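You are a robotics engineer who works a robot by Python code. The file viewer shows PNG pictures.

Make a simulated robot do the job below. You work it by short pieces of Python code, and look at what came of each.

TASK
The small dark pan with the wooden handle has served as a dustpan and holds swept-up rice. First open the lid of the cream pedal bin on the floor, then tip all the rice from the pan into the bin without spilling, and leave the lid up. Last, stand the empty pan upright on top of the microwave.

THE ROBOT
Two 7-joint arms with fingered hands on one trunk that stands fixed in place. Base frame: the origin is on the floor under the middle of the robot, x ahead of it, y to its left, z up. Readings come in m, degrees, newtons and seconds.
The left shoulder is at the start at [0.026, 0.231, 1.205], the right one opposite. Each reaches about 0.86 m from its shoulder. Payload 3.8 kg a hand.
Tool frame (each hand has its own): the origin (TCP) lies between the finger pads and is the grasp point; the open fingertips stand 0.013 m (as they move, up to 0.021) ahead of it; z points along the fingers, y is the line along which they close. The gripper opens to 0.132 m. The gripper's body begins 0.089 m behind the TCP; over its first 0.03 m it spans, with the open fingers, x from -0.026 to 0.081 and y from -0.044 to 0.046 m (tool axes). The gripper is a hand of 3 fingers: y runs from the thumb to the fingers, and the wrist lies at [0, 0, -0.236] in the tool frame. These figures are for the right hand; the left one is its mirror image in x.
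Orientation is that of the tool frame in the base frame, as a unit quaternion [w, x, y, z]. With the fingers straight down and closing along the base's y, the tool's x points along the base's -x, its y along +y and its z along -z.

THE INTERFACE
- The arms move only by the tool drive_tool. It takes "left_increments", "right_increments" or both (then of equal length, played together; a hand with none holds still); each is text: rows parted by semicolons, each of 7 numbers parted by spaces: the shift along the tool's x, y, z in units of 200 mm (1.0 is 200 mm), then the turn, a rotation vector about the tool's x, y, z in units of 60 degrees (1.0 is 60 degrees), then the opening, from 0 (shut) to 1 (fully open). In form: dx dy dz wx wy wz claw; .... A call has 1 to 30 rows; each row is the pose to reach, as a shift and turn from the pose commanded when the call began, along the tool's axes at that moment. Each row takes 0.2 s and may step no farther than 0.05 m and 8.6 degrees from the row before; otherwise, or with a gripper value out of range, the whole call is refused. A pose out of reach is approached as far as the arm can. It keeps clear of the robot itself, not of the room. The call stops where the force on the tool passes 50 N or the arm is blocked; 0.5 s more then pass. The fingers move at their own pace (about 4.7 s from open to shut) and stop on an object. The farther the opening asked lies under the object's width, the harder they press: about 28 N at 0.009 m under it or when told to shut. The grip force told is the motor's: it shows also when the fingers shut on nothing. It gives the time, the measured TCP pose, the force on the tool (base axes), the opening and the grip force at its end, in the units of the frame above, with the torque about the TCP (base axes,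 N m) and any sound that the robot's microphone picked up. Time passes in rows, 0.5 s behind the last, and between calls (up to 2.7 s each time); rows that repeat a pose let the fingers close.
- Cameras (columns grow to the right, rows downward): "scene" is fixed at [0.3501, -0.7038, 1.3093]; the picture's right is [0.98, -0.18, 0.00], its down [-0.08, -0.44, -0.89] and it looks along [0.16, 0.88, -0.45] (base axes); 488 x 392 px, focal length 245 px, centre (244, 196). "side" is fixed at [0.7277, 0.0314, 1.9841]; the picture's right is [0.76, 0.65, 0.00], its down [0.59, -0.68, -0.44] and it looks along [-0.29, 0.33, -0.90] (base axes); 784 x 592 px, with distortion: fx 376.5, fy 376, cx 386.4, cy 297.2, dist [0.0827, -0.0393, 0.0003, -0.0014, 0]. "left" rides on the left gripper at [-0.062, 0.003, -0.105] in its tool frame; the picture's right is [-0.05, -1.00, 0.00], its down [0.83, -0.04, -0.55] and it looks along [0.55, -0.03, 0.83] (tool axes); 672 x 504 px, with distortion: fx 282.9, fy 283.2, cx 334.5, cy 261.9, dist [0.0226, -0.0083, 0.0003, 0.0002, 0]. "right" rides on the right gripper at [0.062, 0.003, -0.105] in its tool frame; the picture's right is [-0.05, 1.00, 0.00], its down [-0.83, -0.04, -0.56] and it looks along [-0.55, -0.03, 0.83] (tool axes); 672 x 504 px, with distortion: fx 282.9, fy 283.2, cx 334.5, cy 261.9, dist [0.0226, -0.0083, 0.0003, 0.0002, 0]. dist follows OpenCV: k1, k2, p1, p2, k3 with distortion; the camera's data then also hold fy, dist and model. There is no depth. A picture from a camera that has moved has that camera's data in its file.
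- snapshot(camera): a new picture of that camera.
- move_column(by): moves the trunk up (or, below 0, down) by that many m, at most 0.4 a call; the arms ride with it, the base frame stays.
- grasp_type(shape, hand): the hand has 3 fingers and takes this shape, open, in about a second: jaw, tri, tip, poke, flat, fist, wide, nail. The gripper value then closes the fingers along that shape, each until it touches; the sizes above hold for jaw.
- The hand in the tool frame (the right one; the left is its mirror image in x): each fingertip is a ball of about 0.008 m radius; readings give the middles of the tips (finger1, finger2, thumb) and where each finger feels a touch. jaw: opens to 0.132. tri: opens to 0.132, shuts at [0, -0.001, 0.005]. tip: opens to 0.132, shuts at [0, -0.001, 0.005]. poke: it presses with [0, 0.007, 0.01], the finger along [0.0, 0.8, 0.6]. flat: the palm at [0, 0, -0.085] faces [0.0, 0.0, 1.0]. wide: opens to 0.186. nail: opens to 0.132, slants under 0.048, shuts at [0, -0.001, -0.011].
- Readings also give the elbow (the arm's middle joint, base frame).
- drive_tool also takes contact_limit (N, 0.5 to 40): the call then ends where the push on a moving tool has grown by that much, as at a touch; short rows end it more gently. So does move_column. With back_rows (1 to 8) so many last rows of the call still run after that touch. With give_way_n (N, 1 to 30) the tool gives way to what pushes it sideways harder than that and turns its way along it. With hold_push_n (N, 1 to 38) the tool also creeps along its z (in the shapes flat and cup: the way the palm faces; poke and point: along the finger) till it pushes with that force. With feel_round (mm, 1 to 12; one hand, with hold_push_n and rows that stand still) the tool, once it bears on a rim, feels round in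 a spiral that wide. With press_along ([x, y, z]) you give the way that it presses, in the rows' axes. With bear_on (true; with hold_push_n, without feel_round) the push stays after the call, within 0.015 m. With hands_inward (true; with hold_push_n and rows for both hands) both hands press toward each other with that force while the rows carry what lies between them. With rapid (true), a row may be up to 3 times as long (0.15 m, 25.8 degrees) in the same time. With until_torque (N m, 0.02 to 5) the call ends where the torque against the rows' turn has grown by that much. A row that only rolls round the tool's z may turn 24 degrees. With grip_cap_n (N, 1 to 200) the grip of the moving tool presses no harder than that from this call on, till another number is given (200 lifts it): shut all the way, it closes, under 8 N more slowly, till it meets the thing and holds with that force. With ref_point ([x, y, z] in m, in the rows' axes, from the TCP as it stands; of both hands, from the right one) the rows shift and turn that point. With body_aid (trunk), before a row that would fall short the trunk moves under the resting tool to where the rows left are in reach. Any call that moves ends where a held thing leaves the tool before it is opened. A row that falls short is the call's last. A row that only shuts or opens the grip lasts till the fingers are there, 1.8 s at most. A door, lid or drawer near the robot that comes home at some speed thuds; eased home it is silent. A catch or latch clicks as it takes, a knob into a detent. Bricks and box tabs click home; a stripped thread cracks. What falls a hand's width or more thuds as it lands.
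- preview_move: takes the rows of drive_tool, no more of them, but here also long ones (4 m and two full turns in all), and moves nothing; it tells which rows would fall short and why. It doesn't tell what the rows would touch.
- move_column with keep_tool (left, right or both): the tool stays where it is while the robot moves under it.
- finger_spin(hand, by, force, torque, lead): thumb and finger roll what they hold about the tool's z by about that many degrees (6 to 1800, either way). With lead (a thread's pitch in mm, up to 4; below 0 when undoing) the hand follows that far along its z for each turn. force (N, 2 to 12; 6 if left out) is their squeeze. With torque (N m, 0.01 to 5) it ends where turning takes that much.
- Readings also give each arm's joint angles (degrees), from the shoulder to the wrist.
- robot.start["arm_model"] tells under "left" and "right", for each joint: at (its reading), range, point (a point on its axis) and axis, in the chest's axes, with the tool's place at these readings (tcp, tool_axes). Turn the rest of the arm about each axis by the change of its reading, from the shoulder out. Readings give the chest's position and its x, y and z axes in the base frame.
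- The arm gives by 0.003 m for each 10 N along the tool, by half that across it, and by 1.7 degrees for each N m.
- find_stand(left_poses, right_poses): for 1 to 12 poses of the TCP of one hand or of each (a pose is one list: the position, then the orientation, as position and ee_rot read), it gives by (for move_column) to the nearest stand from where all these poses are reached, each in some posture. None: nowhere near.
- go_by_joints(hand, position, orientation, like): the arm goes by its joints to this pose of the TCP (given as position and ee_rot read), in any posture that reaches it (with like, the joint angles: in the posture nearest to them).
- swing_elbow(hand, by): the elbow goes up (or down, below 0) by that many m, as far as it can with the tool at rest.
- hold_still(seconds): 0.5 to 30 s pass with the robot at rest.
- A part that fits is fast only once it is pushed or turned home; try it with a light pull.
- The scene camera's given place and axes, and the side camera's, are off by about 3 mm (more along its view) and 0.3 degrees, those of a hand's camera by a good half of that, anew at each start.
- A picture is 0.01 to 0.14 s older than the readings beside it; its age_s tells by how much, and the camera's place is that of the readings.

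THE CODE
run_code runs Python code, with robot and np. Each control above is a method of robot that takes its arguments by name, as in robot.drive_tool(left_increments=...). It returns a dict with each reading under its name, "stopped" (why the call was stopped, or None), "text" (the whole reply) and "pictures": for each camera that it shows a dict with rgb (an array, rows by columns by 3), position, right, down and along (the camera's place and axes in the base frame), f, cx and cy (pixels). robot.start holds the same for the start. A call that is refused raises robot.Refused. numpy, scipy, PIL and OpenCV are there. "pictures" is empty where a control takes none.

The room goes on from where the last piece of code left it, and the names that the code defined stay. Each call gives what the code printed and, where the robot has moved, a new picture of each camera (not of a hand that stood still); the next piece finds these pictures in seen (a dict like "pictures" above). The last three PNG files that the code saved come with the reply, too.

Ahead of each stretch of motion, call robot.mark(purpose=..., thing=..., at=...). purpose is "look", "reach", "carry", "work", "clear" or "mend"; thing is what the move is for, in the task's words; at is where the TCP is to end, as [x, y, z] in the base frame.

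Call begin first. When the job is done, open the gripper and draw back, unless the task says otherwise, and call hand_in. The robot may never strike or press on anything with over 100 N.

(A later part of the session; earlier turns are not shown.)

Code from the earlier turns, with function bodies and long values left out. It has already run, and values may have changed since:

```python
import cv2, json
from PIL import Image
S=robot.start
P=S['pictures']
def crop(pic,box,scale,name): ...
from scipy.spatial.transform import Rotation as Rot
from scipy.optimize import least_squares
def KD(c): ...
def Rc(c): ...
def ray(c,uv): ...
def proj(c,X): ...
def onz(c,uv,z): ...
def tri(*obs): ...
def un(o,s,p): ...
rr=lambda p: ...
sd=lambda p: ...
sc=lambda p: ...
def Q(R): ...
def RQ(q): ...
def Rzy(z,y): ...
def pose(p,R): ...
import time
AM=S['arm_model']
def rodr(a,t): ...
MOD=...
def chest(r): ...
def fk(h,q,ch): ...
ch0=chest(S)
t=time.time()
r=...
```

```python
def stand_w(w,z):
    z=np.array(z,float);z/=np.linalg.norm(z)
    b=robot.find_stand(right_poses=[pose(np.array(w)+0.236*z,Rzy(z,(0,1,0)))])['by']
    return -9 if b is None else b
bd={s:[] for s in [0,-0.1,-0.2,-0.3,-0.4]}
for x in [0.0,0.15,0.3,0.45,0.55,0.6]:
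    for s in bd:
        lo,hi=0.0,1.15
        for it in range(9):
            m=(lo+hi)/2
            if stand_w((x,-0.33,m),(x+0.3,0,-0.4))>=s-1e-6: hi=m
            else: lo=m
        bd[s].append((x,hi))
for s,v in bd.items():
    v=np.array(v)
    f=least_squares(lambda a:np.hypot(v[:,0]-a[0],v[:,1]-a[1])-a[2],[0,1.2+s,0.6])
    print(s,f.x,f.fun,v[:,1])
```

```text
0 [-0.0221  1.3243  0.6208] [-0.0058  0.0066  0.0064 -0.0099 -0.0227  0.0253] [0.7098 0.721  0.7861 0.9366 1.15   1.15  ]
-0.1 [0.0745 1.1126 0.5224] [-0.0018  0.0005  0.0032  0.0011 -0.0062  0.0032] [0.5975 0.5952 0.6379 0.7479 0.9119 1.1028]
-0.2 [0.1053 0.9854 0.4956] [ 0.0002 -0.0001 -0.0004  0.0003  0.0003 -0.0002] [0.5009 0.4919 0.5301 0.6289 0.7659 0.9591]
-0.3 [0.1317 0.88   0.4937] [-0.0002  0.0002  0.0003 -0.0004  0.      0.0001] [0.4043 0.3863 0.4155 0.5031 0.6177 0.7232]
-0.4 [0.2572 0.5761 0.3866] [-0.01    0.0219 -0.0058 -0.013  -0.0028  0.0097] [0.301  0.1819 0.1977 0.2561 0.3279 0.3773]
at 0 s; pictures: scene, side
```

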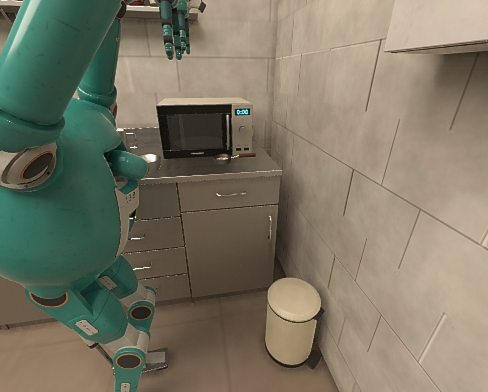

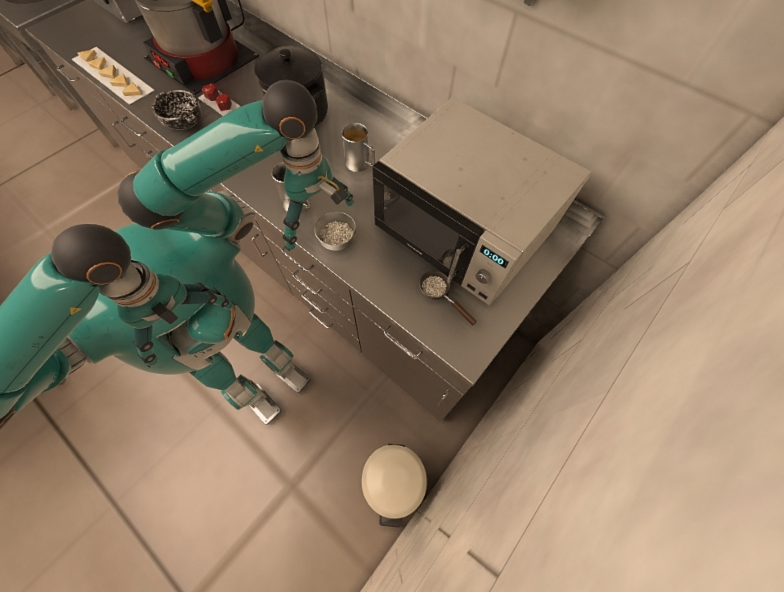

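```python
def rows_for(p0,R0,poses,grips):
    out=[]
    if np.isscalar(grips): grips=[grips]*len(poses)
    for (p,R),g in zip(poses,grips):
        d=R0.T@(np.array(p)-p0)/0.2; w=np.degrees(Rot.from_matrix(R0.T@R).as_rotvec())/60
        out.append(' '.join(f'{v:.5f}' for v in [*d,*w,g]))
    return '; '.join(out)
p0=np.array(S['right_position']);R0=RQ(S['right_ee_rot'])
r=robot.preview_move(right_increments=rows_for(p0,R0,[((0.6,-0.2,0.9),Rzy((0.8,0.5,-0.4),(0,0,1)))],0.3))
print({k:v for k,v in r.items() if k!='pictures'})
p0=np.array(S['left_position']);R0=RQ(S['left_ee_rot'])
r=robot.preview_move(left_increments=rows_for(p0,R0,[((0.55,0.45,1.0),Rzy((0.14,0.8,-0.6),(0,0,1)))],0.3))
print({k:v for k,v in r.items() if k!='pictures'})
# average several snapshots to cut the grain
def avg(cam,n=8):
    ims=[];c=None
    for i in range(n):
        c=robot.snapshot(camera=cam)['pictures'][cam];ims.append(c['rgb'].astype(float))
    c=dict(c);c['rgb']=np.mean(ims,0).round().astype(np.uint8);return c
r=robot.snapshot(camera='scene');print(r['text'])
```

```text
{'stopped': None, 'text': 'every row is in reach\nright fingertips at the last pose, as now bent (base frame): [[0.623, -0.171, 0.967], [0.636, -0.192, 0.967], [0.579, -0.212, 0.83]]', 'every row is in reach': '', 'right fingertips at the last pose, as now bent (base frame)': [[0.623, -0.171, 0.967], [0.636, -0.192, 0.967], [0.579, -0.212, 0.83]]}
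{'stopped': None, 'text': 'left hand would fall short: row 1 (row 1: the arm would meet the other arm; short by 0.294 m and 34.0 degrees; another posture of the arm reaches the last pose; with body_aid the robot looks for a place from which the rows are in reach)\nleft fingertips at the last pose, as now bent (base frame): [[0.569, 0.495, 1.056], [0.546, 0.499, 1.056], [0.542, 0.409, 0.937]]', 'left hand would fall short': 'row 1 (row 1: the arm would meet the other arm; short by 0.294 m and 34.0 degrees; another posture of the arm reaches the last pose; with body_aid the robot looks for a place from which the rows are in reach)', 'left fingertips at the last pose, as now bent (base frame)': [[0.569, 0.495, 1.056], [0.546, 0.499, 1.056], [0.542, 0.409, 0.937]]}
taken
at 0 s; pictures: scene, side
```

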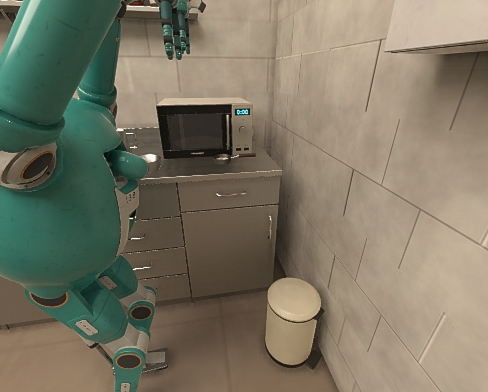

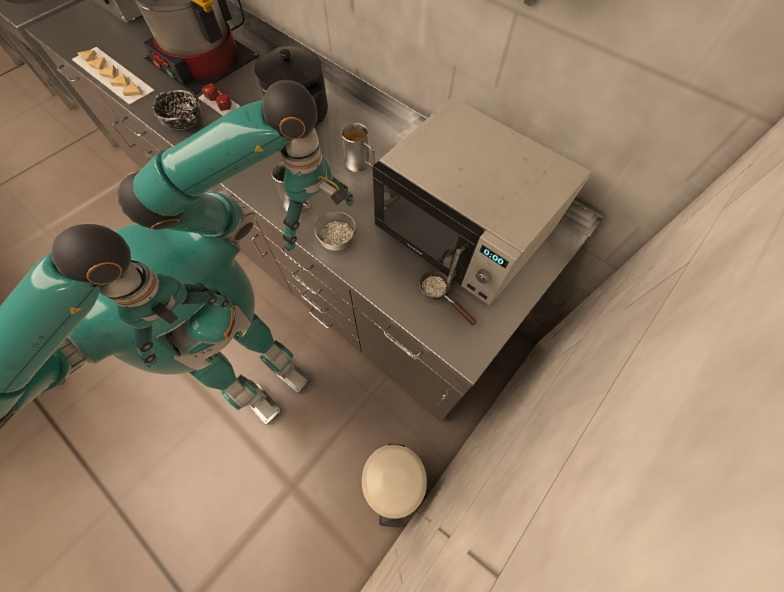

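```python
U=lambda p:un((340,420),8,p);V=lambda p:un((240,260),8,p);W=lambda p:un((300,145),8,p)
U2=lambda p:un((400,240),8,p);V2=lambda p:un((190,130),10,p);W2=lambda p:un((560,140),7,p)
U3=lambda p:un((350,80),4,p);V3=lambda p:un((140,80),6,p)
ties=[{'side':U2((570,378)),'scene':V2((485,193)),'right':W2((560,660))},
{'side':U2((665,444)),'scene':V2((565,189)),'right':W2((483,785))},
{'side':U2((432,502)),'scene':V2((492,257)),'right':W2((286,622))},
{'side':U3((92,343)),'scene':V3((98,156))},{'side':U3((665,722)),'scene':V3((678,149))},{'side':U3((408,68)),'scene':V3((153,108))},
{'side':(472.5,383.5),'scene':V3((852,542))},{'side':U2((715,522)),'right':W2((360,812))}]
def adj(c,a):
    c=dict(c);R=Rot.from_rotvec(a[:3]).as_matrix()
    for k in ['right','down','along']: c[k]=R@np.array(c[k])
    c['position']=np.array(c['position'])+a[3:6];return c
def circ(cx,cy,z,r,n=360):
    t=np.linspace(0,2*np.pi,n);return np.c_[cx+r*np.cos(t),cy+r*np.sin(t),np.full(n,z)]
def cres(c,uvs,cx,cy,z,r):
    out=[]
    for uv in uvs:
        X=onz(c,uv,z);d=X[:2]-[cx,cy];Y=np.r_[np.array([cx,cy])+d/np.linalg.norm(d)*r,z]
        out.append(np.sign(np.linalg.norm(d)-r)*np.linalg.norm(proj(c,Y)[0]-uv))
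    return out
def res(a):
    C={k:adj(P[k],a[6*i:6*i+6]) for i,k in enumerate(['side','scene','right'])}
    cx,cy,zl,rl,rb,zb,yaw,tr,tz,tw=a[18:]
    o=list(a[:18]/np.array([.005]*3+[.003]*3+[.005]*3+[.003]*3+[.003]*3+[.002]*3)*0.4)
    for t in ties:
        X,_=tri(*[(C[k],uv) for k,uv in t.items()])
        for k,uv in t.items(): o+=list(proj(C[k],X)[0]-uv)
    o+=cres(C['side'],[U(p) for p in [(172,495),(696,500),(434,792),(245,290),(630,295),(240,690),(620,705)]],cx,cy,zl,rl)
    o+=cres(C['scene'],[V(p) for p in [(470,495),(300,440),(380,480),(560,478),(240,365)]],cx,cy,zl,rl)
    o+=cres(C['right'],[W(p) for p in [(460,298),(350,325),(270,390),(560,312),(693,505),(211,535)]],cx,cy,zl,rl)
    o+=cres(C['scene'],[V(p) for p in [(400,863),(280,820),(215,735),(490,840)]],cx,cy,zb,rb)
    o+=cres(C['right'],[W(p) for p in [(420,115),(320,145),(520,150)]],cx,cy,zb,rb)
    f=np.array([np.cos(yaw),np.sin(yaw),0]);s=np.array([-f[1],f[0],0]);c0=np.array([cx,cy,tz])
    A=c0+f*tr-s*tw;B=c0+f*tr+s*tw
    o+=list(proj(C['scene'],A)[0]-V((624,475)))+list(proj(C['scene'],B)[0]-V((678,405)))
    o+=list(proj(C['right'],A)[0]-W((205,650)))+list(proj(C['right'],B)[0]-W((283,725)))
    o+=list(proj(C['side'],A)[0]-U((316,842)))+[proj(C['side'],B)[0][1]-U((490,856))[1]]
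    o.append(zb/0.003)
    return o
fb=least_squares(res,np.r_[np.zeros(18),0.735,0.06,0.34,0.12,0.12,0,-0.95,0.14,0.35,0.035])
print(fb.x[:18].reshape(3,6),fb.x[18:],np.degrees(fb.x[24]),np.round(fb.fun,1))
ADJ={k:fb.x[6*i:6*i+6] for i,k in enumerate(['side','scene','right'])}
C={k:adj(P[k],ADJ[k]) for k in ADJ}
def T(**kw): return tri(*[(C[k],uv) for k,uv in kw.items()])
print('hinge',T(side=U((385,188)),right=W((598,315))),T(side=U((520,203)),right=W((688,440))))
for t in ties: print(T(**t))
print('wood end',T(side=U2((598,667)),scene=V2((657,249))))
print('rim c',T(side=U2((277,357)),scene=V2((322,268)),right=W2((487,318))))
sa=avg('scene');sb=avg('side')
crop(sa,(255,270,340,375),11,'a.png');crop(sb,(350,430,440,535),10,'b.png')
```

```text
[[ 0.0006 -0.0007 -0.0004  0.0007  0.0015 -0.0043]
 [-0.0016 -0.0047 -0.0016  0.0007 -0.0025  0.0006]
 [ 0.0026 -0.0035 -0.0002 -0.0006  0.0005  0.0017]] [ 0.7371  0.0679  0.3511  0.1252  0.1214 -0.     -0.9742  0.1448  0.3658  0.0329] -55.815952906737195 [ 0.  -0.1 -0.   0.1  0.2 -0.6 -0.1 -0.4 -0.1  0.1 -0.3  0.1  0.4 -0.5 -0.  -0.1  0.1  0.3 -0.2 -0.2  0.2  0.   0.  -0.2 -0.1 -0.2  0.1  0.  -0.
  0.1  0.   0.2 -0.  -0.   0.3 -0.1 -0.1 -0.1  0.1  0.   0.   0.  -0.  -0.   0.4  0.5 -0.3 -0.2  0.1  0.1 -0.1 -0.   0.  -0.1 -0.2 -0.  -0.1  0.3
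 -0.2 -0.2  0.6 -0.4  0.   0.   0.3  0.1  0.2 -0.3 -0.4 -0.2 -0.3  0.1 -0.1  1.  -0.2  0.3  0.2 -0.5  0.4  0.6 -0.7 -0.7  0.4  0.3 -0.1 -0.5 -0.3
 -1.   1.   1.3 -0.8 -0.  -0. ]
hinge (array([0.6344, 0.1482, 0.325 ]), [0.0049, 0.0049]) (array([0.6912, 0.1881, 0.358 ]), [0.0013, 0.0013])
(array([0.5664, 0.627 , 0.9297]), [0.001, 0.0012, 0.0003])
(array([0.6113, 0.627 , 0.9298]), [0.0006, 0.0005, 0.0002])
(array([0.5569, 0.554 , 0.9155]), [0.0007, 0.0002, 0.0006])
(array([0.1576, 0.6336, 1.1647]), [0.0004, 0.0004])
(array([0.6442, 0.6304, 1.1636]), [0.0001, 0.0001])
(array([0.164 , 1.0048, 1.172 ]), [0.0018, 0.0018])
(array([0.7475, 0.3963, 0.8782]), [0.0003, 0.0003])
(array([0.6425, 0.6297, 0.8972]), [0.0003, 0.0003])
wood end (array([0.6447, 0.5375, 0.9203]), [0.0007, 0.0007])
rim c (array([0.4673, 0.5718, 0.9077]), [0.0023, 0.0008, 0.0019])
at 0 s; pictures: a.png, b.png
```

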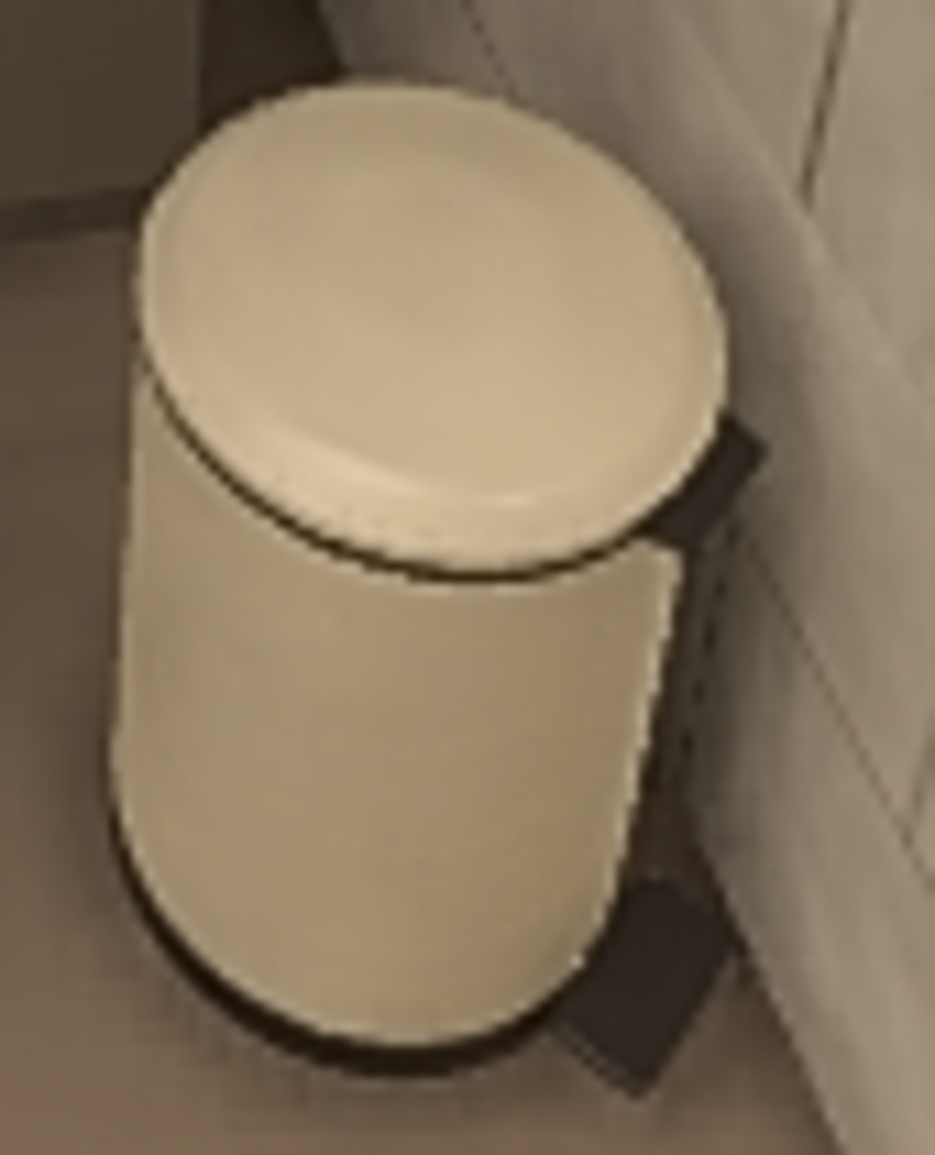

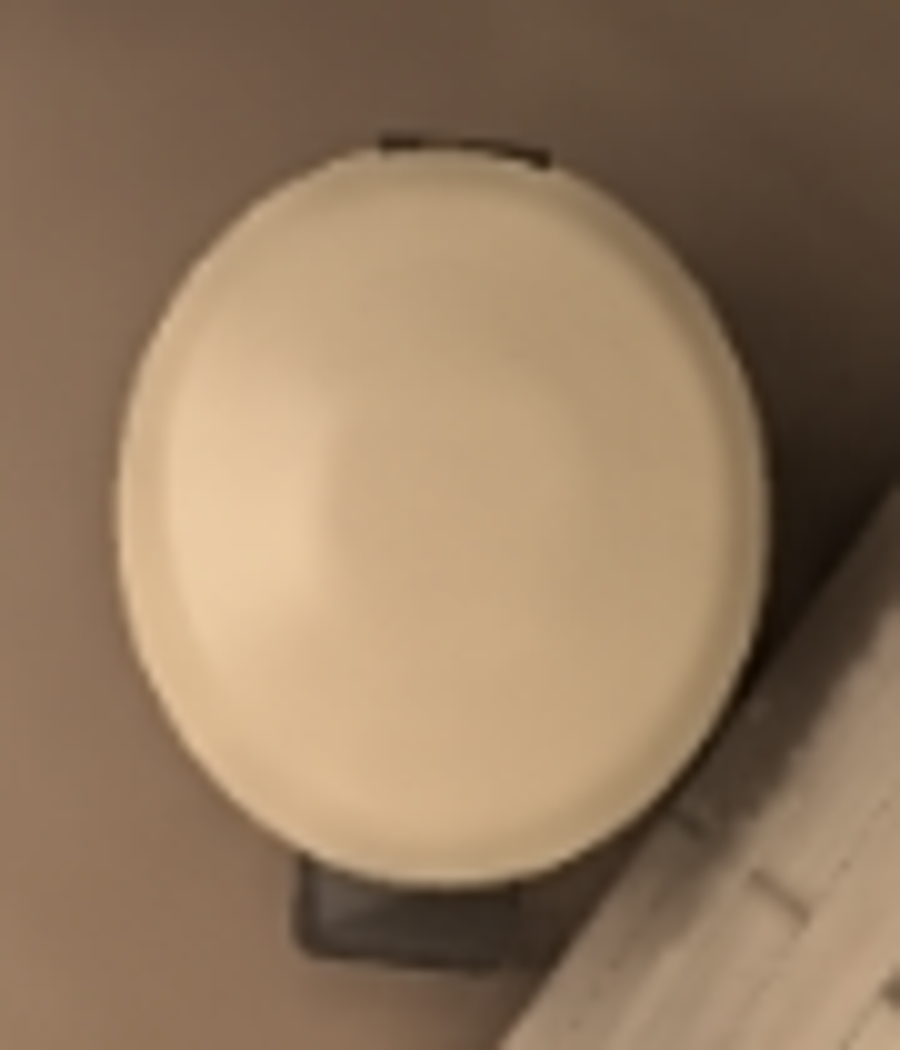

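```python
def chs(s):
    x=np.interp(-s,[0,.1,.2,.3,.4,.467],[-0.003,0.047,0.087,0.114,0.132,0.14]);pt=np.radians(np.interp(-s,[0,.467],[11.07,35]))
    return np.array([x,0,1.172+s]),rodr([0,1,0],pt)
def swiv(h,pts):
    s,e,w=pts[1],pts[3],pts[5];a=(w-s)/np.linalg.norm(w-s)
    d=np.array([0,0,-1.]);d=d-a*(d@a);d/=np.linalg.norm(d);o=np.cross(a,d)*(1 if h=='left' else -1)
    v=e-s;return np.degrees(np.arctan2(v@o,v@d))   # 0 elbow down, +90 elbow outward
def ik(h,p,R,ch,q0,sw=None,it=60,lim=True):
    q=np.array(q0,float);rg=MOD[h]['rg'].copy();rg[3,0]=12
    for k in range(it):
        pp,RR,pts,axs=fk(h,q,ch)
        e=np.r_[p-pp,0.3*cv2.Rodrigues(R@RR.T)[0][:,0]]
        J=np.r_[np.cross(axs,pp-pts).T,0.3*axs.T]
        if sw is not None:
            s0=swiv(h,pts);g=np.zeros(7)
            for i in range(4):
                p2=pts.copy();p2[i+1:]+=1e-4*np.cross(axs[i],pts[i+1:]-pts[i]);g[i]=np.radians(swiv(h,p2)-s0)/1e-4
            e=np.r_[e,0.05*np.radians((sw-s0+180)%360-180)];J=np.r_[J,0.05*g[None]]
        if np.linalg.norm(e)<1e-4:break
        dq=np.degrees(J.T@np.linalg.solve(J@J.T+1e-5*np.eye(len(e)),e));m=np.abs(dq).max()
        if m>15:dq*=15/m
        q=q+dq
        if lim:q=np.clip(q,rg[:,0],rg[:,1])
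    return q,float(np.linalg.norm(e[:6])),pts
BC=np.array([0.737,0.068,0.35]);yaw=np.radians(-55.8)
F=np.array([np.cos(yaw),np.sin(yaw),0]);SA=np.array([-F[1],F[0],0]);Z=np.array([0,0,1.])
HG=BC-F*0.128+Z*0.004
def lidR(a): return rodr(-SA,np.radians(a))
print(F,SA,lidR(90)@F)
def dirv(hd,dn): hd,dn=np.radians([hd,dn]);return np.array([np.cos(hd)*np.cos(dn),np.sin(hd)*np.cos(dn),-np.sin(dn)])
def Rz(a): return rodr(Z,np.radians(a))
tabc=BC+F*0.137+Z*0.008
chL=chs(-0.45)
print('right arm, lid')
for hd,dn in [(40,15),(50,20)]:
  for flip in [1,-1]:
    q=np.array([70,10,0,40,0,20,0.])
    for a in [0,30,60,90,110]:
        R=lidR(a)@Rzy(dirv(hd,dn),Z*flip);p=HG+lidR(a)@(tabc-SA*0.015-HG)
        q,e,pts=ik('right',p,R,chL,q,sw=50);print(hd,dn,flip,a,q.round(0),round(e,4),pts[3].round(2),pts[5].round(2),'cam',(p+R@[0.062,0,-0.105]).round(2))
print('left grasp')
hy=-11.0
def Rg(phi,psi=0): # tool in the pan frame (x handle, z up)
    z=np.array([0,np.sin(np.radians(phi)),-np.cos(np.radians(phi))]);R=Rzy(z,(0,1,0.001))
    return R@rodr([0,1,0],np.radians(-psi))
G=np.array([0.578,0.550,0.917])
for phi in [45,55]:
  for s in [0,-0.2,-0.3,-0.45]:
    for sw in [0,30,60,90]:
        q,e,pts=ik('left',G,Rz(hy)@Rg(phi),chs(s),[70,10,0,40,0,-40,0],sw=sw);print(phi,s,sw,q.round(0),round(e,4),pts[3].round(2),pts[5].round(2))
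```

```text
[ 0.5621 -0.8271  0.    ] [0.8271 0.5621 0.    ] [ 0. -0.  1.]
right arm, lid
40 15 1 0 [ 64.  33. -32.  72.  77. -12. -38.] 0.0 [ 0.37 -0.34  0.47] [ 0.63 -0.2   0.42] cam [ 0.68 -0.07  0.39]
40 15 1 30 [ 68.  38. -34.  99.  14. -37.   3.] 0.0 [ 0.39 -0.36  0.5 ] [ 0.59 -0.14  0.55] cam [ 0.66 -0.03  0.49]
40 15 1 60 [ 80.  30. -43. 111.  -4. -65.  -8.] 0.0 [ 0.43 -0.3   0.52] [ 0.51 -0.03  0.64] cam [0.61 0.04 0.55]
40 15 1 90 [ 88.  12. -57. 107. -23. -82. -28.] 0.0001 [ 0.44 -0.18  0.53] [0.43 0.09 0.64] cam [0.55 0.13 0.57]
40 15 1 110 [ 90.  -0. -66.  95. -36. -85. -39.] 0.0 [ 0.42 -0.12  0.53] [0.37 0.17 0.6 ] cam [0.51 0.19 0.54]
40 15 -1 0 [  64.   33.  -32.   72. -102.   12.  -38.] 0.0 [ 0.37 -0.34  0.47] [ 0.63 -0.2   0.42] cam [ 0.76 -0.17  0.39]
40 15 -1 30 [  68.   38.  -33.   99. -164.   37.    3.] 0.0113 [ 0.39 -0.36  0.5 ] [ 0.59 -0.14  0.55] cam [ 0.73 -0.12  0.55]
40 15 -1 60 [  80.   30.  -43.  114. -164.   68.   -9.] 0.1271 [ 0.43 -0.3   0.52] [ 0.5  -0.04  0.64] cam [ 0.65 -0.    0.66]
40 15 -1 90 [  88.   14.  -57.  118. -164.   91.  -32.] 0.2581 [ 0.44 -0.2   0.53] [0.39 0.06 0.67] cam [0.56 0.14 0.69]
40 15 -1 110 [  89.    4.  -67.  116. -164.  100.  -49.] 0.3479 [ 0.42 -0.14  0.52] [0.31 0.11 0.64] cam [0.49 0.23 0.66]
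50 20 1 0 [ 68.  34. -30.  66. -84.  26. 121.] 0.0 [ 0.39 -0.34  0.49] [ 0.66 -0.22  0.44] cam [ 0.69 -0.09  0.39]
50 20 1 30 [  72.   39.  -31.   97. -145.   45.  165.] 0.0 [ 0.41 -0.36  0.52] [ 0.61 -0.15  0.59] cam [ 0.66 -0.05  0.5 ]
50 20 1 60 [  85.   29.  -41.  110. -164.   76.  163.] 0.0424 [ 0.45 -0.29  0.54] [ 0.52 -0.03  0.68] cam [0.61 0.04 0.58]
50 20 1 90 [  94.    9.  -54.  111. -164.  100.  145.] 0.2065 [ 0.45 -0.16  0.55] [0.4 0.1 0.7] cam [0.54 0.14 0.59]
50 20 1 110 [  93.   -3.  -64.  107. -164.  108.  129.] 0.316 [ 0.42 -0.1   0.54] [0.32 0.16 0.67] cam [0.49 0.2  0.56]
50 20 -1 0 [ 68.  34. -30.  66. -84.  26. -59.] 0.0 [ 0.39 -0.34  0.49] [ 0.66 -0.22  0.44] cam [ 0.79 -0.17  0.39]
50 20 -1 30 [  72.   39.  -31.   97. -145.   45.  -15.] 0.0 [ 0.41 -0.36  0.52] [ 0.61 -0.15  0.59] cam [ 0.75 -0.11  0.56]
50 20 -1 60 [  85.   29.  -41.  110. -164.   76.  -17.] 0.0424 [ 0.45 -0.29  0.54] [ 0.52 -0.03  0.68] cam [0.67 0.   0.68]
50 20 -1 90 [  94.    9.  -54.  111. -164.  100.  -35.] 0.2065 [ 0.45 -0.16  0.55] [0.4 0.1 0.7] cam [0.57 0.15 0.71]
50 20 -1 110 [  93.   -3.  -64.  107. -164.  108.  -51.] 0.316 [ 0.42 -0.1   0.54] [0.32 0.16 0.67] cam [0.5  0.25 0.67]
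left grasp
45 0 0 [ 55.  19.  25.  71. -39. -92.  52.] 0.0 [0.28 0.31 0.97] [0.55 0.39 1.08]
45 0 30 [  51.   35.    1.   71.  -13. -100.   69.] 0.0 [0.26 0.39 0.99] [0.55 0.39 1.08]
45 0 60 [  55.   51.  -26.   71.   14. -100.   87.] 0.0 [0.25 0.44 1.05] [0.55 0.39 1.08]
45 0 90 [ 69.  64. -60.  72.  40. -92. 103.] 0.0001 [0.26 0.47 1.13] [0.55 0.39 1.08]
45 -0.2 0 [  74.   29.   28.   97.  -44. -115.   25.] 0.0292 [0.4  0.33 0.83] [0.55 0.39 1.08]
45 -0.2 30 [  68.   50.    9.   97.  -11. -115.   49.] 0.1119 [0.36 0.43 0.86] [0.54 0.38 1.09]
45 -0.2 60 [  68.   71.  -13.   97.   27. -115.   79.] 0.0844 [0.32 0.5  0.93] [0.54 0.38 1.09]
45 -0.2 90 [  92.   90.  -56.   98.   56. -111.   99.] 0.0 [0.28 0.52 1.03] [0.55 0.39 1.08]
45 -0.3 0 [  92.   38.   25.   94.  -49. -115.   14.] 0.0815 [0.46 0.35 0.8 ] [0.55 0.38 1.09]
45 -0.3 30 [  87.   58.    5.   96.  -13. -115.   39.] 0.1805 [0.41 0.43 0.83] [0.54 0.37 1.1 ]
45 -0.3 60 [  90.   80.  -18.   95.   34. -115.   74.] 0.1388 [0.35 0.5  0.9 ] [0.54 0.38 1.09]
45 -0.3 90 [ 131.   95.  -81.   96.   63. -115.   93.] 0.0042 [0.29 0.51 0.99] [0.55 0.39 1.08]
45 -0.45 0 [ 125.   50.   12.   74.  -51. -115.    9.] 0.1005 [0.48 0.35 0.8 ] [0.54 0.38 1.09]
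45 -0.45 30 [ 127.   66.  -13.   75.  -13. -115.   30.] 0.1809 [0.44 0.42 0.82] [0.54 0.36 1.1 ]
45 -0.45 60 [ 142.   82.  -51.   76.   34. -115.   60.] 0.1487 [0.37 0.46 0.86] [0.54 0.37 1.09]
45 -0.45 90 [ 170.   88. -118.   79.   67. -115.   77.] 0.1185 [0.33 0.48 0.89] [0.6  0.4  0.98]
55 0 0 [ 52.  15.  23.  73. -48. -86.  56.] 0.0 [0.27 0.3  0.95] [0.54 0.36 1.05]
55 0 30 [ 49.  32.  -1.  72. -24. -97.  71.] 0.0 [0.25 0.37 0.97] [0.54 0.36 1.05]
55 0 60 [  53.   49.  -28.   73.    3. -101.   89.] 0.0 [0.25 0.43 1.03] [0.54 0.36 1.05]
55 0 90 [ 67.  61. -61.  73.  29. -96. 107.] 0.0001 [0.27 0.46 1.11] [0.54 0.36 1.05]
55 -0.2 0 [  70.   25.   27.  102.  -51. -111.   24.] 0.0 [0.39 0.32 0.8 ] [0.54 0.36 1.05]
55 -0.2 30 [  64.   46.    8.  102.  -23. -115.   46.] 0.072 [0.36 0.42 0.83] [0.54 0.36 1.05]
55 -0.2 60 [  65.   68.  -13.  102.   14. -115.   76.] 0.088 [0.32 0.49 0.91] [0.54 0.36 1.06]
55 -0.2 90 [  87.   88.  -53.  102.   44. -115.  101.] 0.0009 [0.29 0.52 1.02] [0.54 0.36 1.05]
55 -0.3 0 [  87.   33.   25.  101.  -55. -115.   13.] 0.0213 [0.45 0.33 0.77] [0.54 0.36 1.05]
55 -0.3 30 [  82.   54.    7.  102.  -25. -115.   34.] 0.1355 [0.41 0.43 0.8 ] [0.54 0.35 1.06]
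55 -0.3 60 [  84.   76.  -15.  102.   19. -115.   69.] 0.1466 [0.35 0.49 0.87] [0.53 0.35 1.06]
55 -0.3 90 [ 118.   95.  -70.  102.   52. -115.   94.] 0.0296 [0.3  0.51 0.97] [0.54 0.36 1.05]
55 -0.45 0 [ 119.   46.   16.   84.  -57. -115.    5.] 0.0496 [0.49 0.34 0.76] [0.54 0.36 1.05]
55 -0.45 30 [ 118.   63.   -7.   85.  -25. -115.   24.] 0.1511 [0.45 0.41 0.78] [0.54 0.34 1.06]
55 -0.45 60 [ 131.   82.  -41.   86.   21. -115.   55.] 0.158 [0.38 0.47 0.84] [0.53 0.34 1.06]
55 -0.45 90 [ 170.   90. -111.   87.   57. -115.   78.] 0.0693 [0.32 0.48 0.89] [0.57 0.37 1.  ]
at 0 s; pictures: none, as the robot has not moved
```

```python
from scipy.spatial.transform import Slerp
last=S
def cur(h,r=None):
    r=r or last;return np.array(r[h+'_position']),RQ(r[h+'_ee_rot'])
def slerp(Ra,Rb,t): return Ra@Rot.from_rotvec(t*Rot.from_matrix(Ra.T@Rb).as_rotvec()).as_matrix()
def ang(Ra,Rb): return np.degrees(Rot.from_matrix(Ra.T@Rb).magnitude())
def ease(n,a=3,b=3):
    v=np.ones(n)
    for i in range(min(a,n)): v[i]=min(v[i],(i+1)/(a+1))
    for i in range(min(b,n)): v[n-1-i]=min(v[n-1-i],(i+1)/(b+1))
    return np.cumsum(v)/v.sum()
def line(A,B,n,a=3,b=3): return [(A[0]+(np.array(B[0])-A[0])*t,slerp(A[1],B[1],t)) for t in ease(n,a,b)]
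def steps(A,ps):
    ps=[A]+list(ps);return max(np.linalg.norm(a[0]-b[0]) for a,b in zip(ps,ps[1:])),max(ang(a[1],b[1]) for a,b in zip(ps,ps[1:]))
def sim(h,ps,ch=None,q=None,every=3,sw=None):
    ch=ch or chest(last);q=np.array(last[h+'_joint angles'] if q is None else q)
    for i,(p,R) in enumerate(ps):
        q,e,pts=ik(h,p,R,ch,q,sw=sw)
        if i%every==0 or i==len(ps)-1: print(i,q.round(0),round(e,4),'el',pts[3].round(2),'wr',pts[5].round(2),'sw',round(swiv(h,pts)))
    return q
print('drawer handle',T(side=(385,334),scene=(218,194.5)),T(side=(415,358),scene=(246,193)))
A=cur('right');B=(np.array([0.66,-0.14,0.92]),Rzy(dirv(55,22),Z))
ps=line(A,B,19);print(steps(A,ps));sim('right',ps)
rr_=rows_for(*A,ps,0.36);rl_='; '.join(['0 0 0 0 0 0 0.32']*len(ps))
print(robot.preview_move(right_increments=rr_,left_increments=rl_)['text'])
```

```text
drawer handle (array([0.4267, 0.3745, 0.7776]), [0.0026, 0.0026]) (array([0.5612, 0.3745, 0.776 ]), [0.0025, 0.0025])
(np.float64(0.03610570905774476), np.float64(4.714135746857263))
0 [ 146.   43.  -70.   78.  136. -113.   -8.] 0.0 el [ 0.25 -0.27  1.44] wr [ 0.31 -0.01  1.58] sw 110
3 [136.  54. -70.  92. 129. -98.  -7.] 0.0 el [ 0.27 -0.33  1.4 ] wr [ 0.34 -0.07  1.52] sw 103
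6 [122.  65. -72. 104. 119. -78.  -8.] 0.0 el [ 0.27 -0.4   1.34] wr [ 0.39 -0.14  1.42] sw 98
9 [106.  71. -74. 108. 111. -57. -12.] 0.0 el [ 0.26 -0.45  1.28] wr [ 0.43 -0.2   1.31] sw 97
12 [ 90.  72. -75. 103. 108. -37. -22.] 0.0 el [ 0.26 -0.47  1.22] wr [ 0.47 -0.26  1.2 ] sw 98
15 [ 70.  63. -64.  87. 121. -26. -48.] 0.0 el [ 0.27 -0.46  1.12] wr [ 0.51 -0.3   1.07] sw 91
18 [ 60.  53. -53.  74. 129. -28. -65.] 0.0 el [ 0.27 -0.44  1.06] wr [ 0.53 -0.32  1.01] sw 80
every row is in reach
left fingertips at the last pose, as now bent (base frame): [[0.338, 0.369, 1.382], [0.314, 0.369, 1.382], [0.326, 0.22, 1.383]]
right fingertips at the last pose, as now bent (base frame): [[0.669, -0.106, 0.988], [0.689, -0.12, 0.988], [0.647, -0.159, 0.85]]
at 0 s; pictures: scene, side
```

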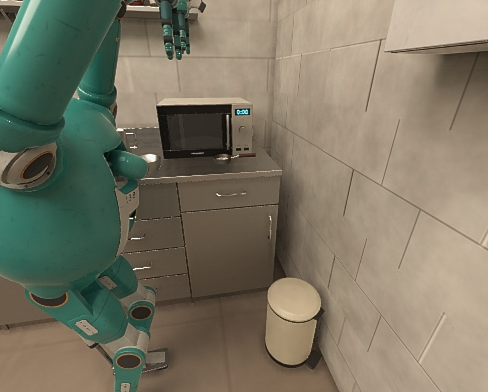

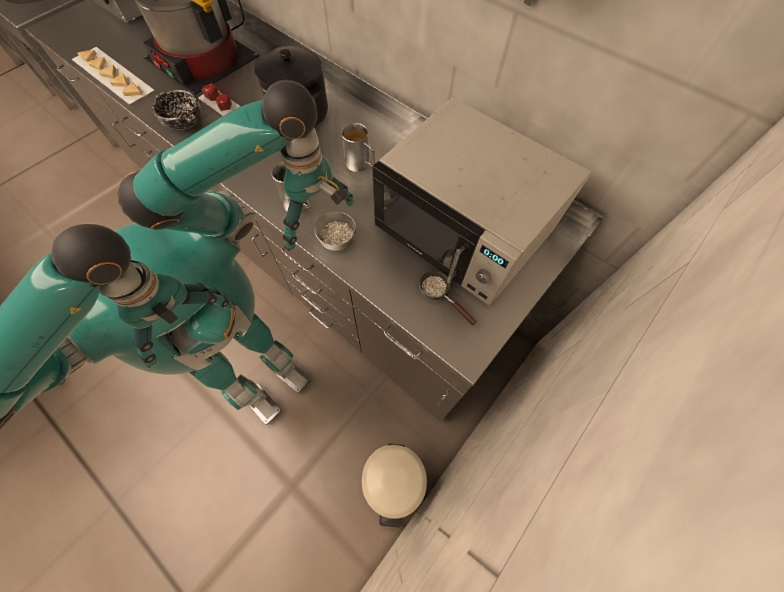

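```python
def brief(r):
    global last
    last=r
    print('stopped:',r['stopped'],'t',r.get('time_s'))
    for h in ['left','right']:
        if h+'_position' in r:
            R=RQ(r[h+'_ee_rot'])
            print(h,r[h+'_position'],'z',R[:,2].round(2),'F',r[h+'_ft_force'],'T',r[h+'_ft_torque'],'w',r[h+'_grip_width'],r[h+'_finger_force'],'q',r[h+'_joint angles'],'el',r[h+'_elbow'])
    for k in r:
        if k not in S or k.startswith('trunk') or k.startswith('chest'): print(k,r[k])
robot.mark(purpose='reach',thing='lid of the cream pedal bin',at=[0.80,-0.055,0.365])
brief(robot.drive_tool(right_increments=rr_,left_increments=rl_))
pic_r1=last['pictures']
if last['stopped'] is None:
    brief(robot.move_column(by=-0.28))
```

```text
stopped: None t 4.3
left [0.3263, 0.2956, 1.3874] z [ 0.  0. -1.] F [0.1, -0.2, 0.0] T [0.03, 0.0, -0.02] w 0.0424 0.0 q [169.5, 5.8, 114.8, 78.3, 35.0, 115.1, -141.5] el [0.1519, 0.1012, 1.4757]
right [0.6627, -0.1407, 0.9201] z [ 0.53  0.76 -0.37] F [0.6, -0.5, 0.1] T [0.01, -0.05, 0.02] w 0.048 0.0 q [59.2, 52.0, -50.5, 72.7, 127.5, -29.7, -64.4] el [0.2616, -0.4335, 1.0563]
left joints allow a turn about the tool's z of [30.0, -310.0]
right joints allow a turn about the tool's z of [260.0, -110.0]
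trunk travel left (down, up) [-0.467, 0.015]
chest position [-0.0034, -0.0007, 1.1726]
chest axes [[0.9817, 0.0, -0.1904], [0.0, 1.0, 0.0], [0.1904, 0.0, 0.9817]]
stopped: None t 8.9
left [0.469, 0.2951, 0.932] z [-0.46  0.   -0.89] F [0.2, 0.2, 0.1] T [-0.06, 0.01, -0.03] w 0.0424 0.1 q [169.6, 5.3, 113.6, 78.9, 35.4, 115.1, -142.4] el [0.3545, 0.1008, 1.0916]
right [0.6602, -0.1379, 0.6416] z [ 0.53  0.76 -0.37] F [0.7, 0.9, -0.1] T [0.03, -0.03, -0.01] w 0.048 0.0 q [59.5, 54.4, -15.3, 97.7, 89.2, -40.3, -37.2] el [0.2681, -0.4534, 0.6888]
trunk travel left (down, up) [-0.187, 0.295]
chest position [0.0789, -0.0007, 0.8928]
chest axes [[0.7775, 0.0, -0.6289], [0.0, 1.0, 0.0], [0.6289, 0.0, 0.7775]]
the left hand was carried 0.144 m aside
at 9 s; pictures: scene, right, left, side
```

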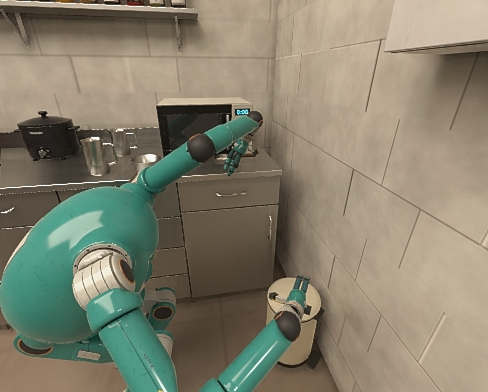

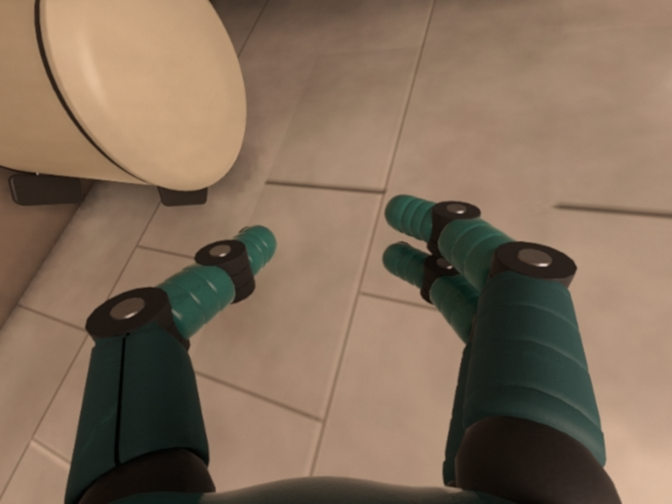

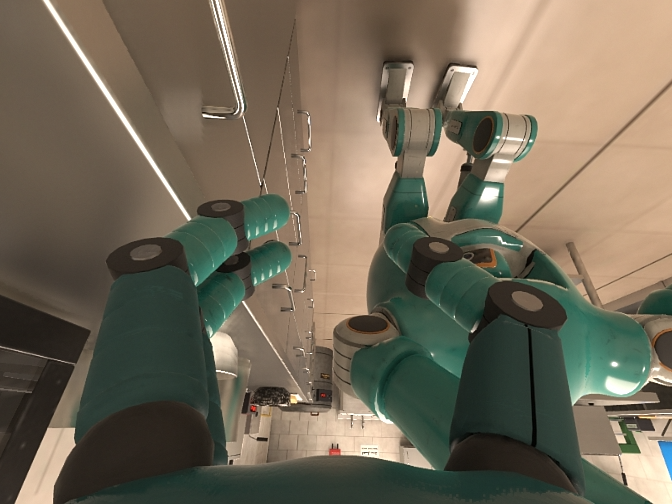

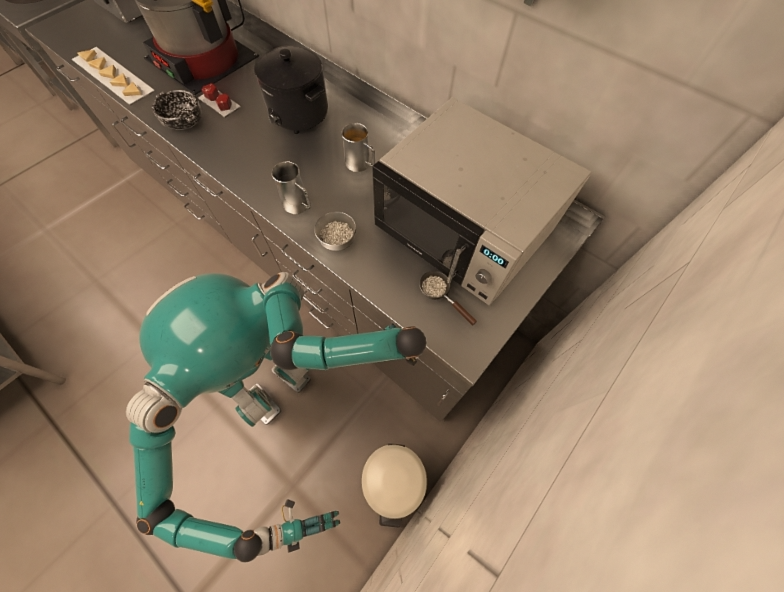

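```python
pic_r2=dict(seen);st2=last
brief(robot.move_column(by=-0.16))
```

```text
stopped: None t 11.4
left [0.517, 0.296, 0.7122] z [-0.58  0.01 -0.82] F [-0.3, 0.0, -0.4] T [0.01, 0.02, 0.05] w 0.0424 0.1 q [169.8, 4.7, 112.3, 79.8, 35.6, 115.2, -143.4] el [0.4304, 0.0972, 0.8813]
right [0.6599, -0.1391, 0.4813] z [ 0.53  0.76 -0.37] F [0.7, 0.3, 0.0] T [0.02, 0.0, 0.0] w 0.048 0.1 q [57.9, 56.1, -6.3, 109.7, 82.0, -42.8, -29.5] el [0.2789, -0.4636, 0.5032]
trunk travel left (down, up) [-0.027, 0.455]
chest position [0.1269, -0.0013, 0.7275]
chest axes [[0.6744, 0.0, -0.7383], [0.0, 1.0, 0.0], [0.7383, 0.0, 0.6744]]
the left hand was carried 0.048 m aside
at 11 s; pictures: scene, right, left, side
```

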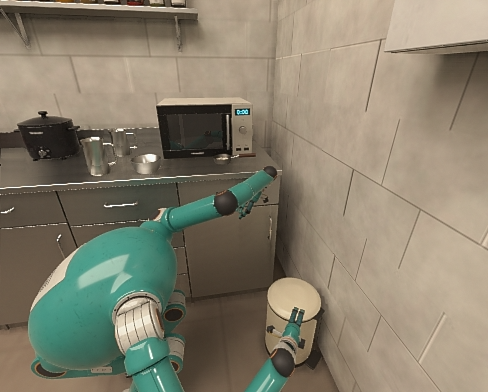

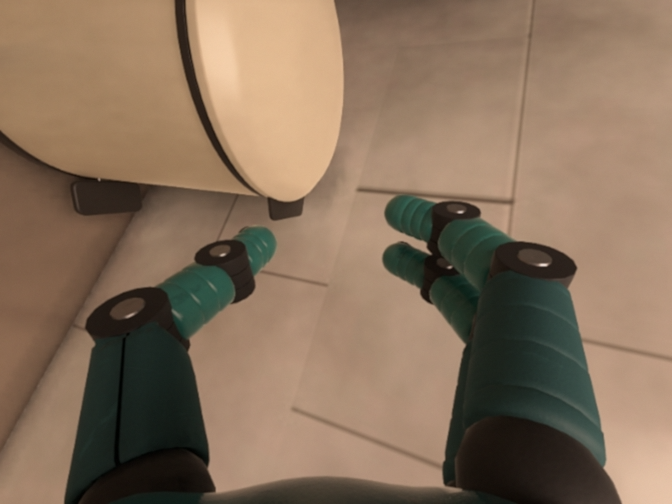

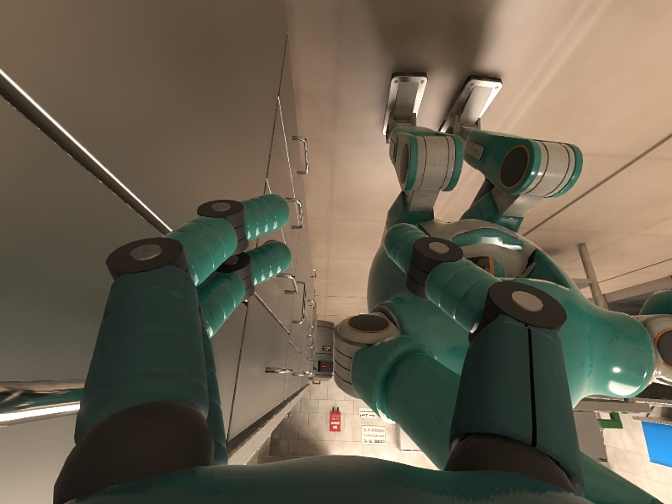

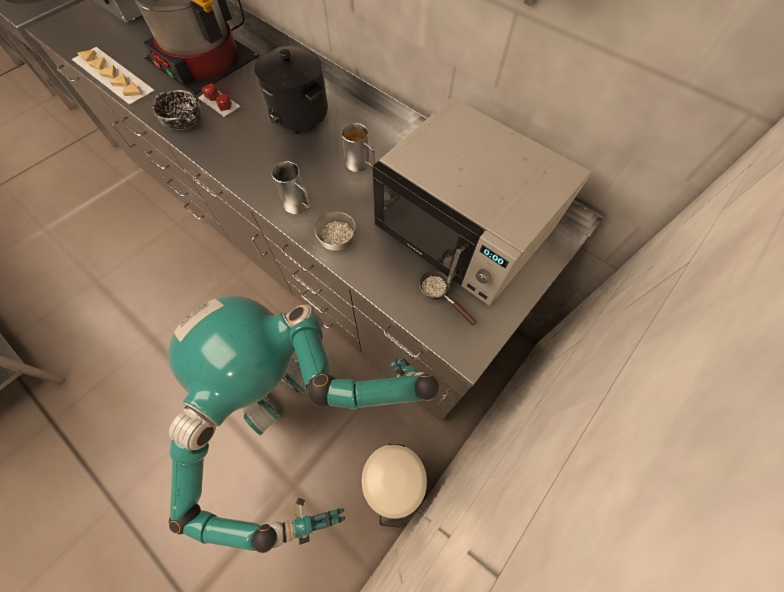

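```python
pic_r3=dict(seen);st3=last
def chs(s):
    x=np.interp(-s,[0,.28,.445],[-0.003,0.0789,0.1269]);pt=np.radians(np.interp(-s,[0,.28,.445],[11.07,39,47.6]))
    return np.array([x,-0.001,1.1725+s]),rodr([0,1,0],pt)
def over(c,box,scale,name,polys,gain=1.0):
    im=np.array(Image.fromarray(np.clip(c['rgb']*gain,0,255).astype(np.uint8)).crop(box).resize(((box[2]-box[0])*scale,(box[3]-box[1])*scale),Image.BICUBIC))
    cols=[(255,0,0),(0,255,0),(0,128,255),(255,255,0),(255,0,255)]
    for i,X in enumerate(polys):
        uv=(proj(c,np.array(X))+0.5-box[:2])*scale
        if len(uv)==1: cv2.circle(im,tuple(int(v) for v in uv[0]),3,cols[i%5],-1)
        else: cv2.polylines(im,[uv.round().astype(np.int32)],False,cols[i%5],1)
    Image.fromarray(im).save(name)
def bp(f,s,z): return BC*[1,1,0]+F*f+SA*s+Z*z
tab=[bp(0.12,-.033,.362),bp(0.145,-.033,.362),bp(0.145,.033,.362),bp(0.12,.033,.362)]
over(pic_r3['right'],(220,140,340,240),8,'a.png',[tab,circ(*BC,0.125)],1.2)
over(pic_r2['right'],(120,130,240,230),8,'b.png',[tab,circ(*BC,0.125)],1.2)
over(pic_r1['right'],(0,0,240,220),4,'c.png',[tab,circ(*BC,0.125)],1.2)
```

```text
Traceback (most recent call last):
  File "code13", line 18, in <module>
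    over(pic_r1['right'],(0,0,240,220),4,'c.png',[tab,circ(*BC,0.125)],1.2)
         ~~~~~~^^^^^^^^^
KeyError: 'right'
at 11 s; pictures: a.png, b.png
```

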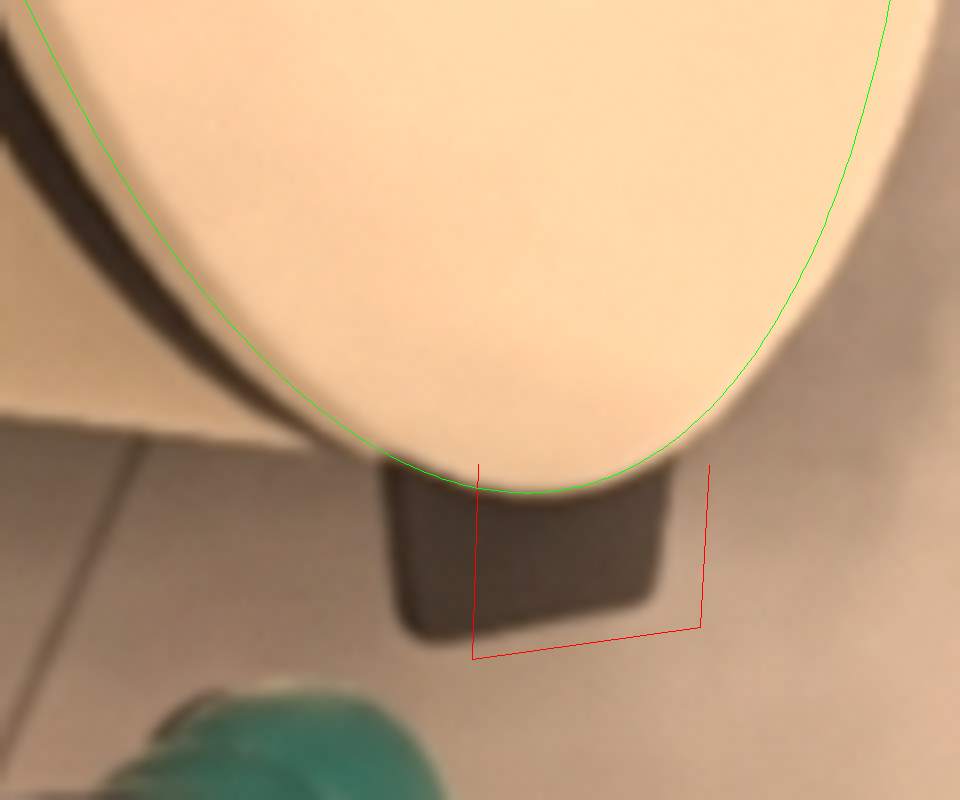

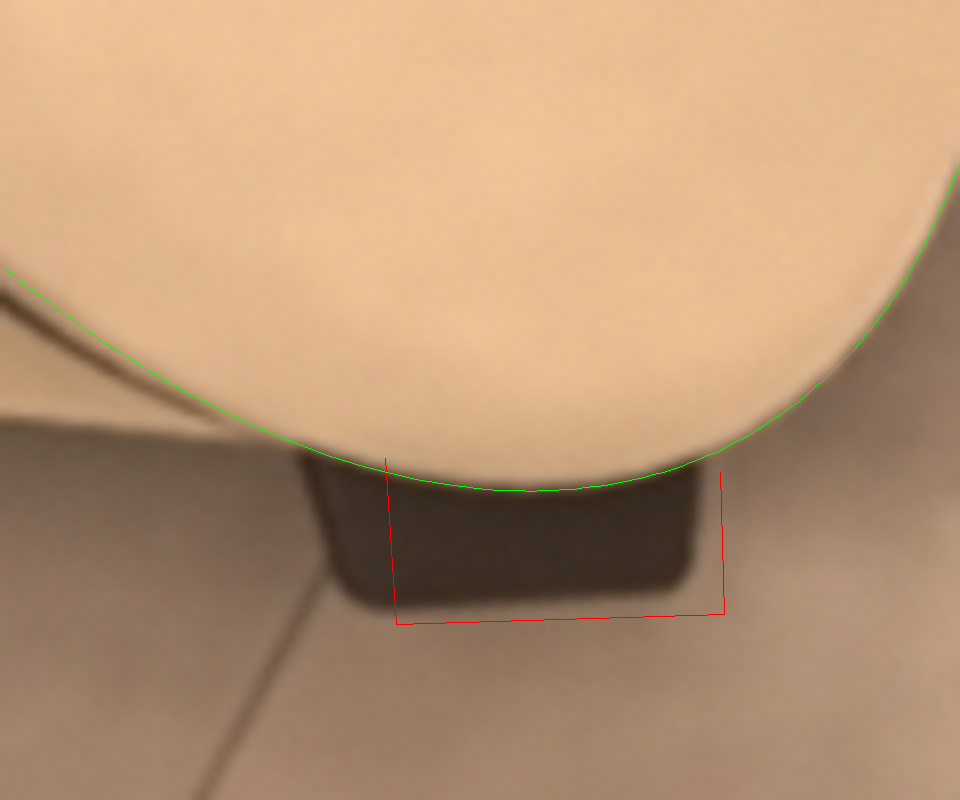

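```python
c3=pic_r3['right'];c2=pic_r2['right']
a3=lambda p:un((220,140),8,p);a2=lambda p:un((120,130),8,p)
def inb(X): d=X-BC*[1,1,0];return np.array([d@F,d@SA,d[2]])
for n,p3,p2 in [('near outer low',(402,650),(342,610)),('far outer top',(652,600),(690,590))]:
    X,e=tri((c3,a3(p3)),(c2,a2(p2)));print(n,X,inb(X),e)
crop(c3,(160,0,360,230),4,'c.png')
# lid lower edge and ring
e3=[a3(p) for p in [(10,55),(60,135),(130,235),(210,330),(300,412)]]+[(186.5,5),(190,45),(198,90)]
e2=[a2(p) for p in [(5,288),(100,350),(200,405)]]+[(40.5,5),(52,68),(82,124)]
f=least_squares(lambda a:cres(c3,e3,*a)+cres(c2,e2,*a)+cres(C['side'],[U(p) for p in [(172,495),(696,500),(245,290),(630,295),(240,690),(620,705)]],a[0],a[1],a[2]+0.004,a[3]),[*BC,0.125]);print(f.x,f.fun.round(1))
# finger pivots in the tool frame
p,R=cur('right')
def intool(c,uv,x,pR):
    o,d=ray(c,uv);o=pR[1].T@(o-pR[0]);d=pR[1].T@d;return o+d*(x-o[0])/d[0]
print('thumb',intool(c3,(127,308),0.012,(p,R)),intool(c3,(220,251),0.010,(p,R)),intool(c3,(258,243),0,(p,R)))
print('finger',intool(c3,(536,257),0.023,(p,R)),intool(c3,(456,208),0.021,(p,R)),intool(c3,(403,213),0.012,(p,R)))
print(last['right_fingertips'],last['left_fingertips'])
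```

```text
near outer low [ 0.7899 -0.0706  0.352 ] [ 0.1444 -0.0342  0.352 ] [0.0005, 0.0005]
far outer top [ 0.8456 -0.0297  0.3523] [0.1418 0.0349 0.3523] [0.0001, 0.0001]
[0.7366 0.0684 0.3466 0.126 ] [ 1.2  0.6  0.1 -0.2 -0.2 -1.9 -0.6  1.6  0.2 -0.3 -0.6  1.2  0.  -0.6 -0.3  0.1 -0.6  0.3 -0.5 -0.1]
thumb [ 0.012  -0.052  -0.0499] [ 0.01   -0.0388 -0.0198] [ 0.     -0.0325  0.0025]
finger [ 0.023   0.047  -0.0506] [ 0.021   0.0414 -0.0177] [0.012  0.0286 0.0001]
[[0.0118, 0.0325, 0.0047], [-0.0125, 0.0318, 0.0055], [0.0001, -0.0332, 0.0042]] [[-0.0126, 0.0292, 0.0054], [0.0124, 0.0283, 0.005], [0.0004, -0.0312, 0.0038]]
at 11 s; pictures: c.png
```

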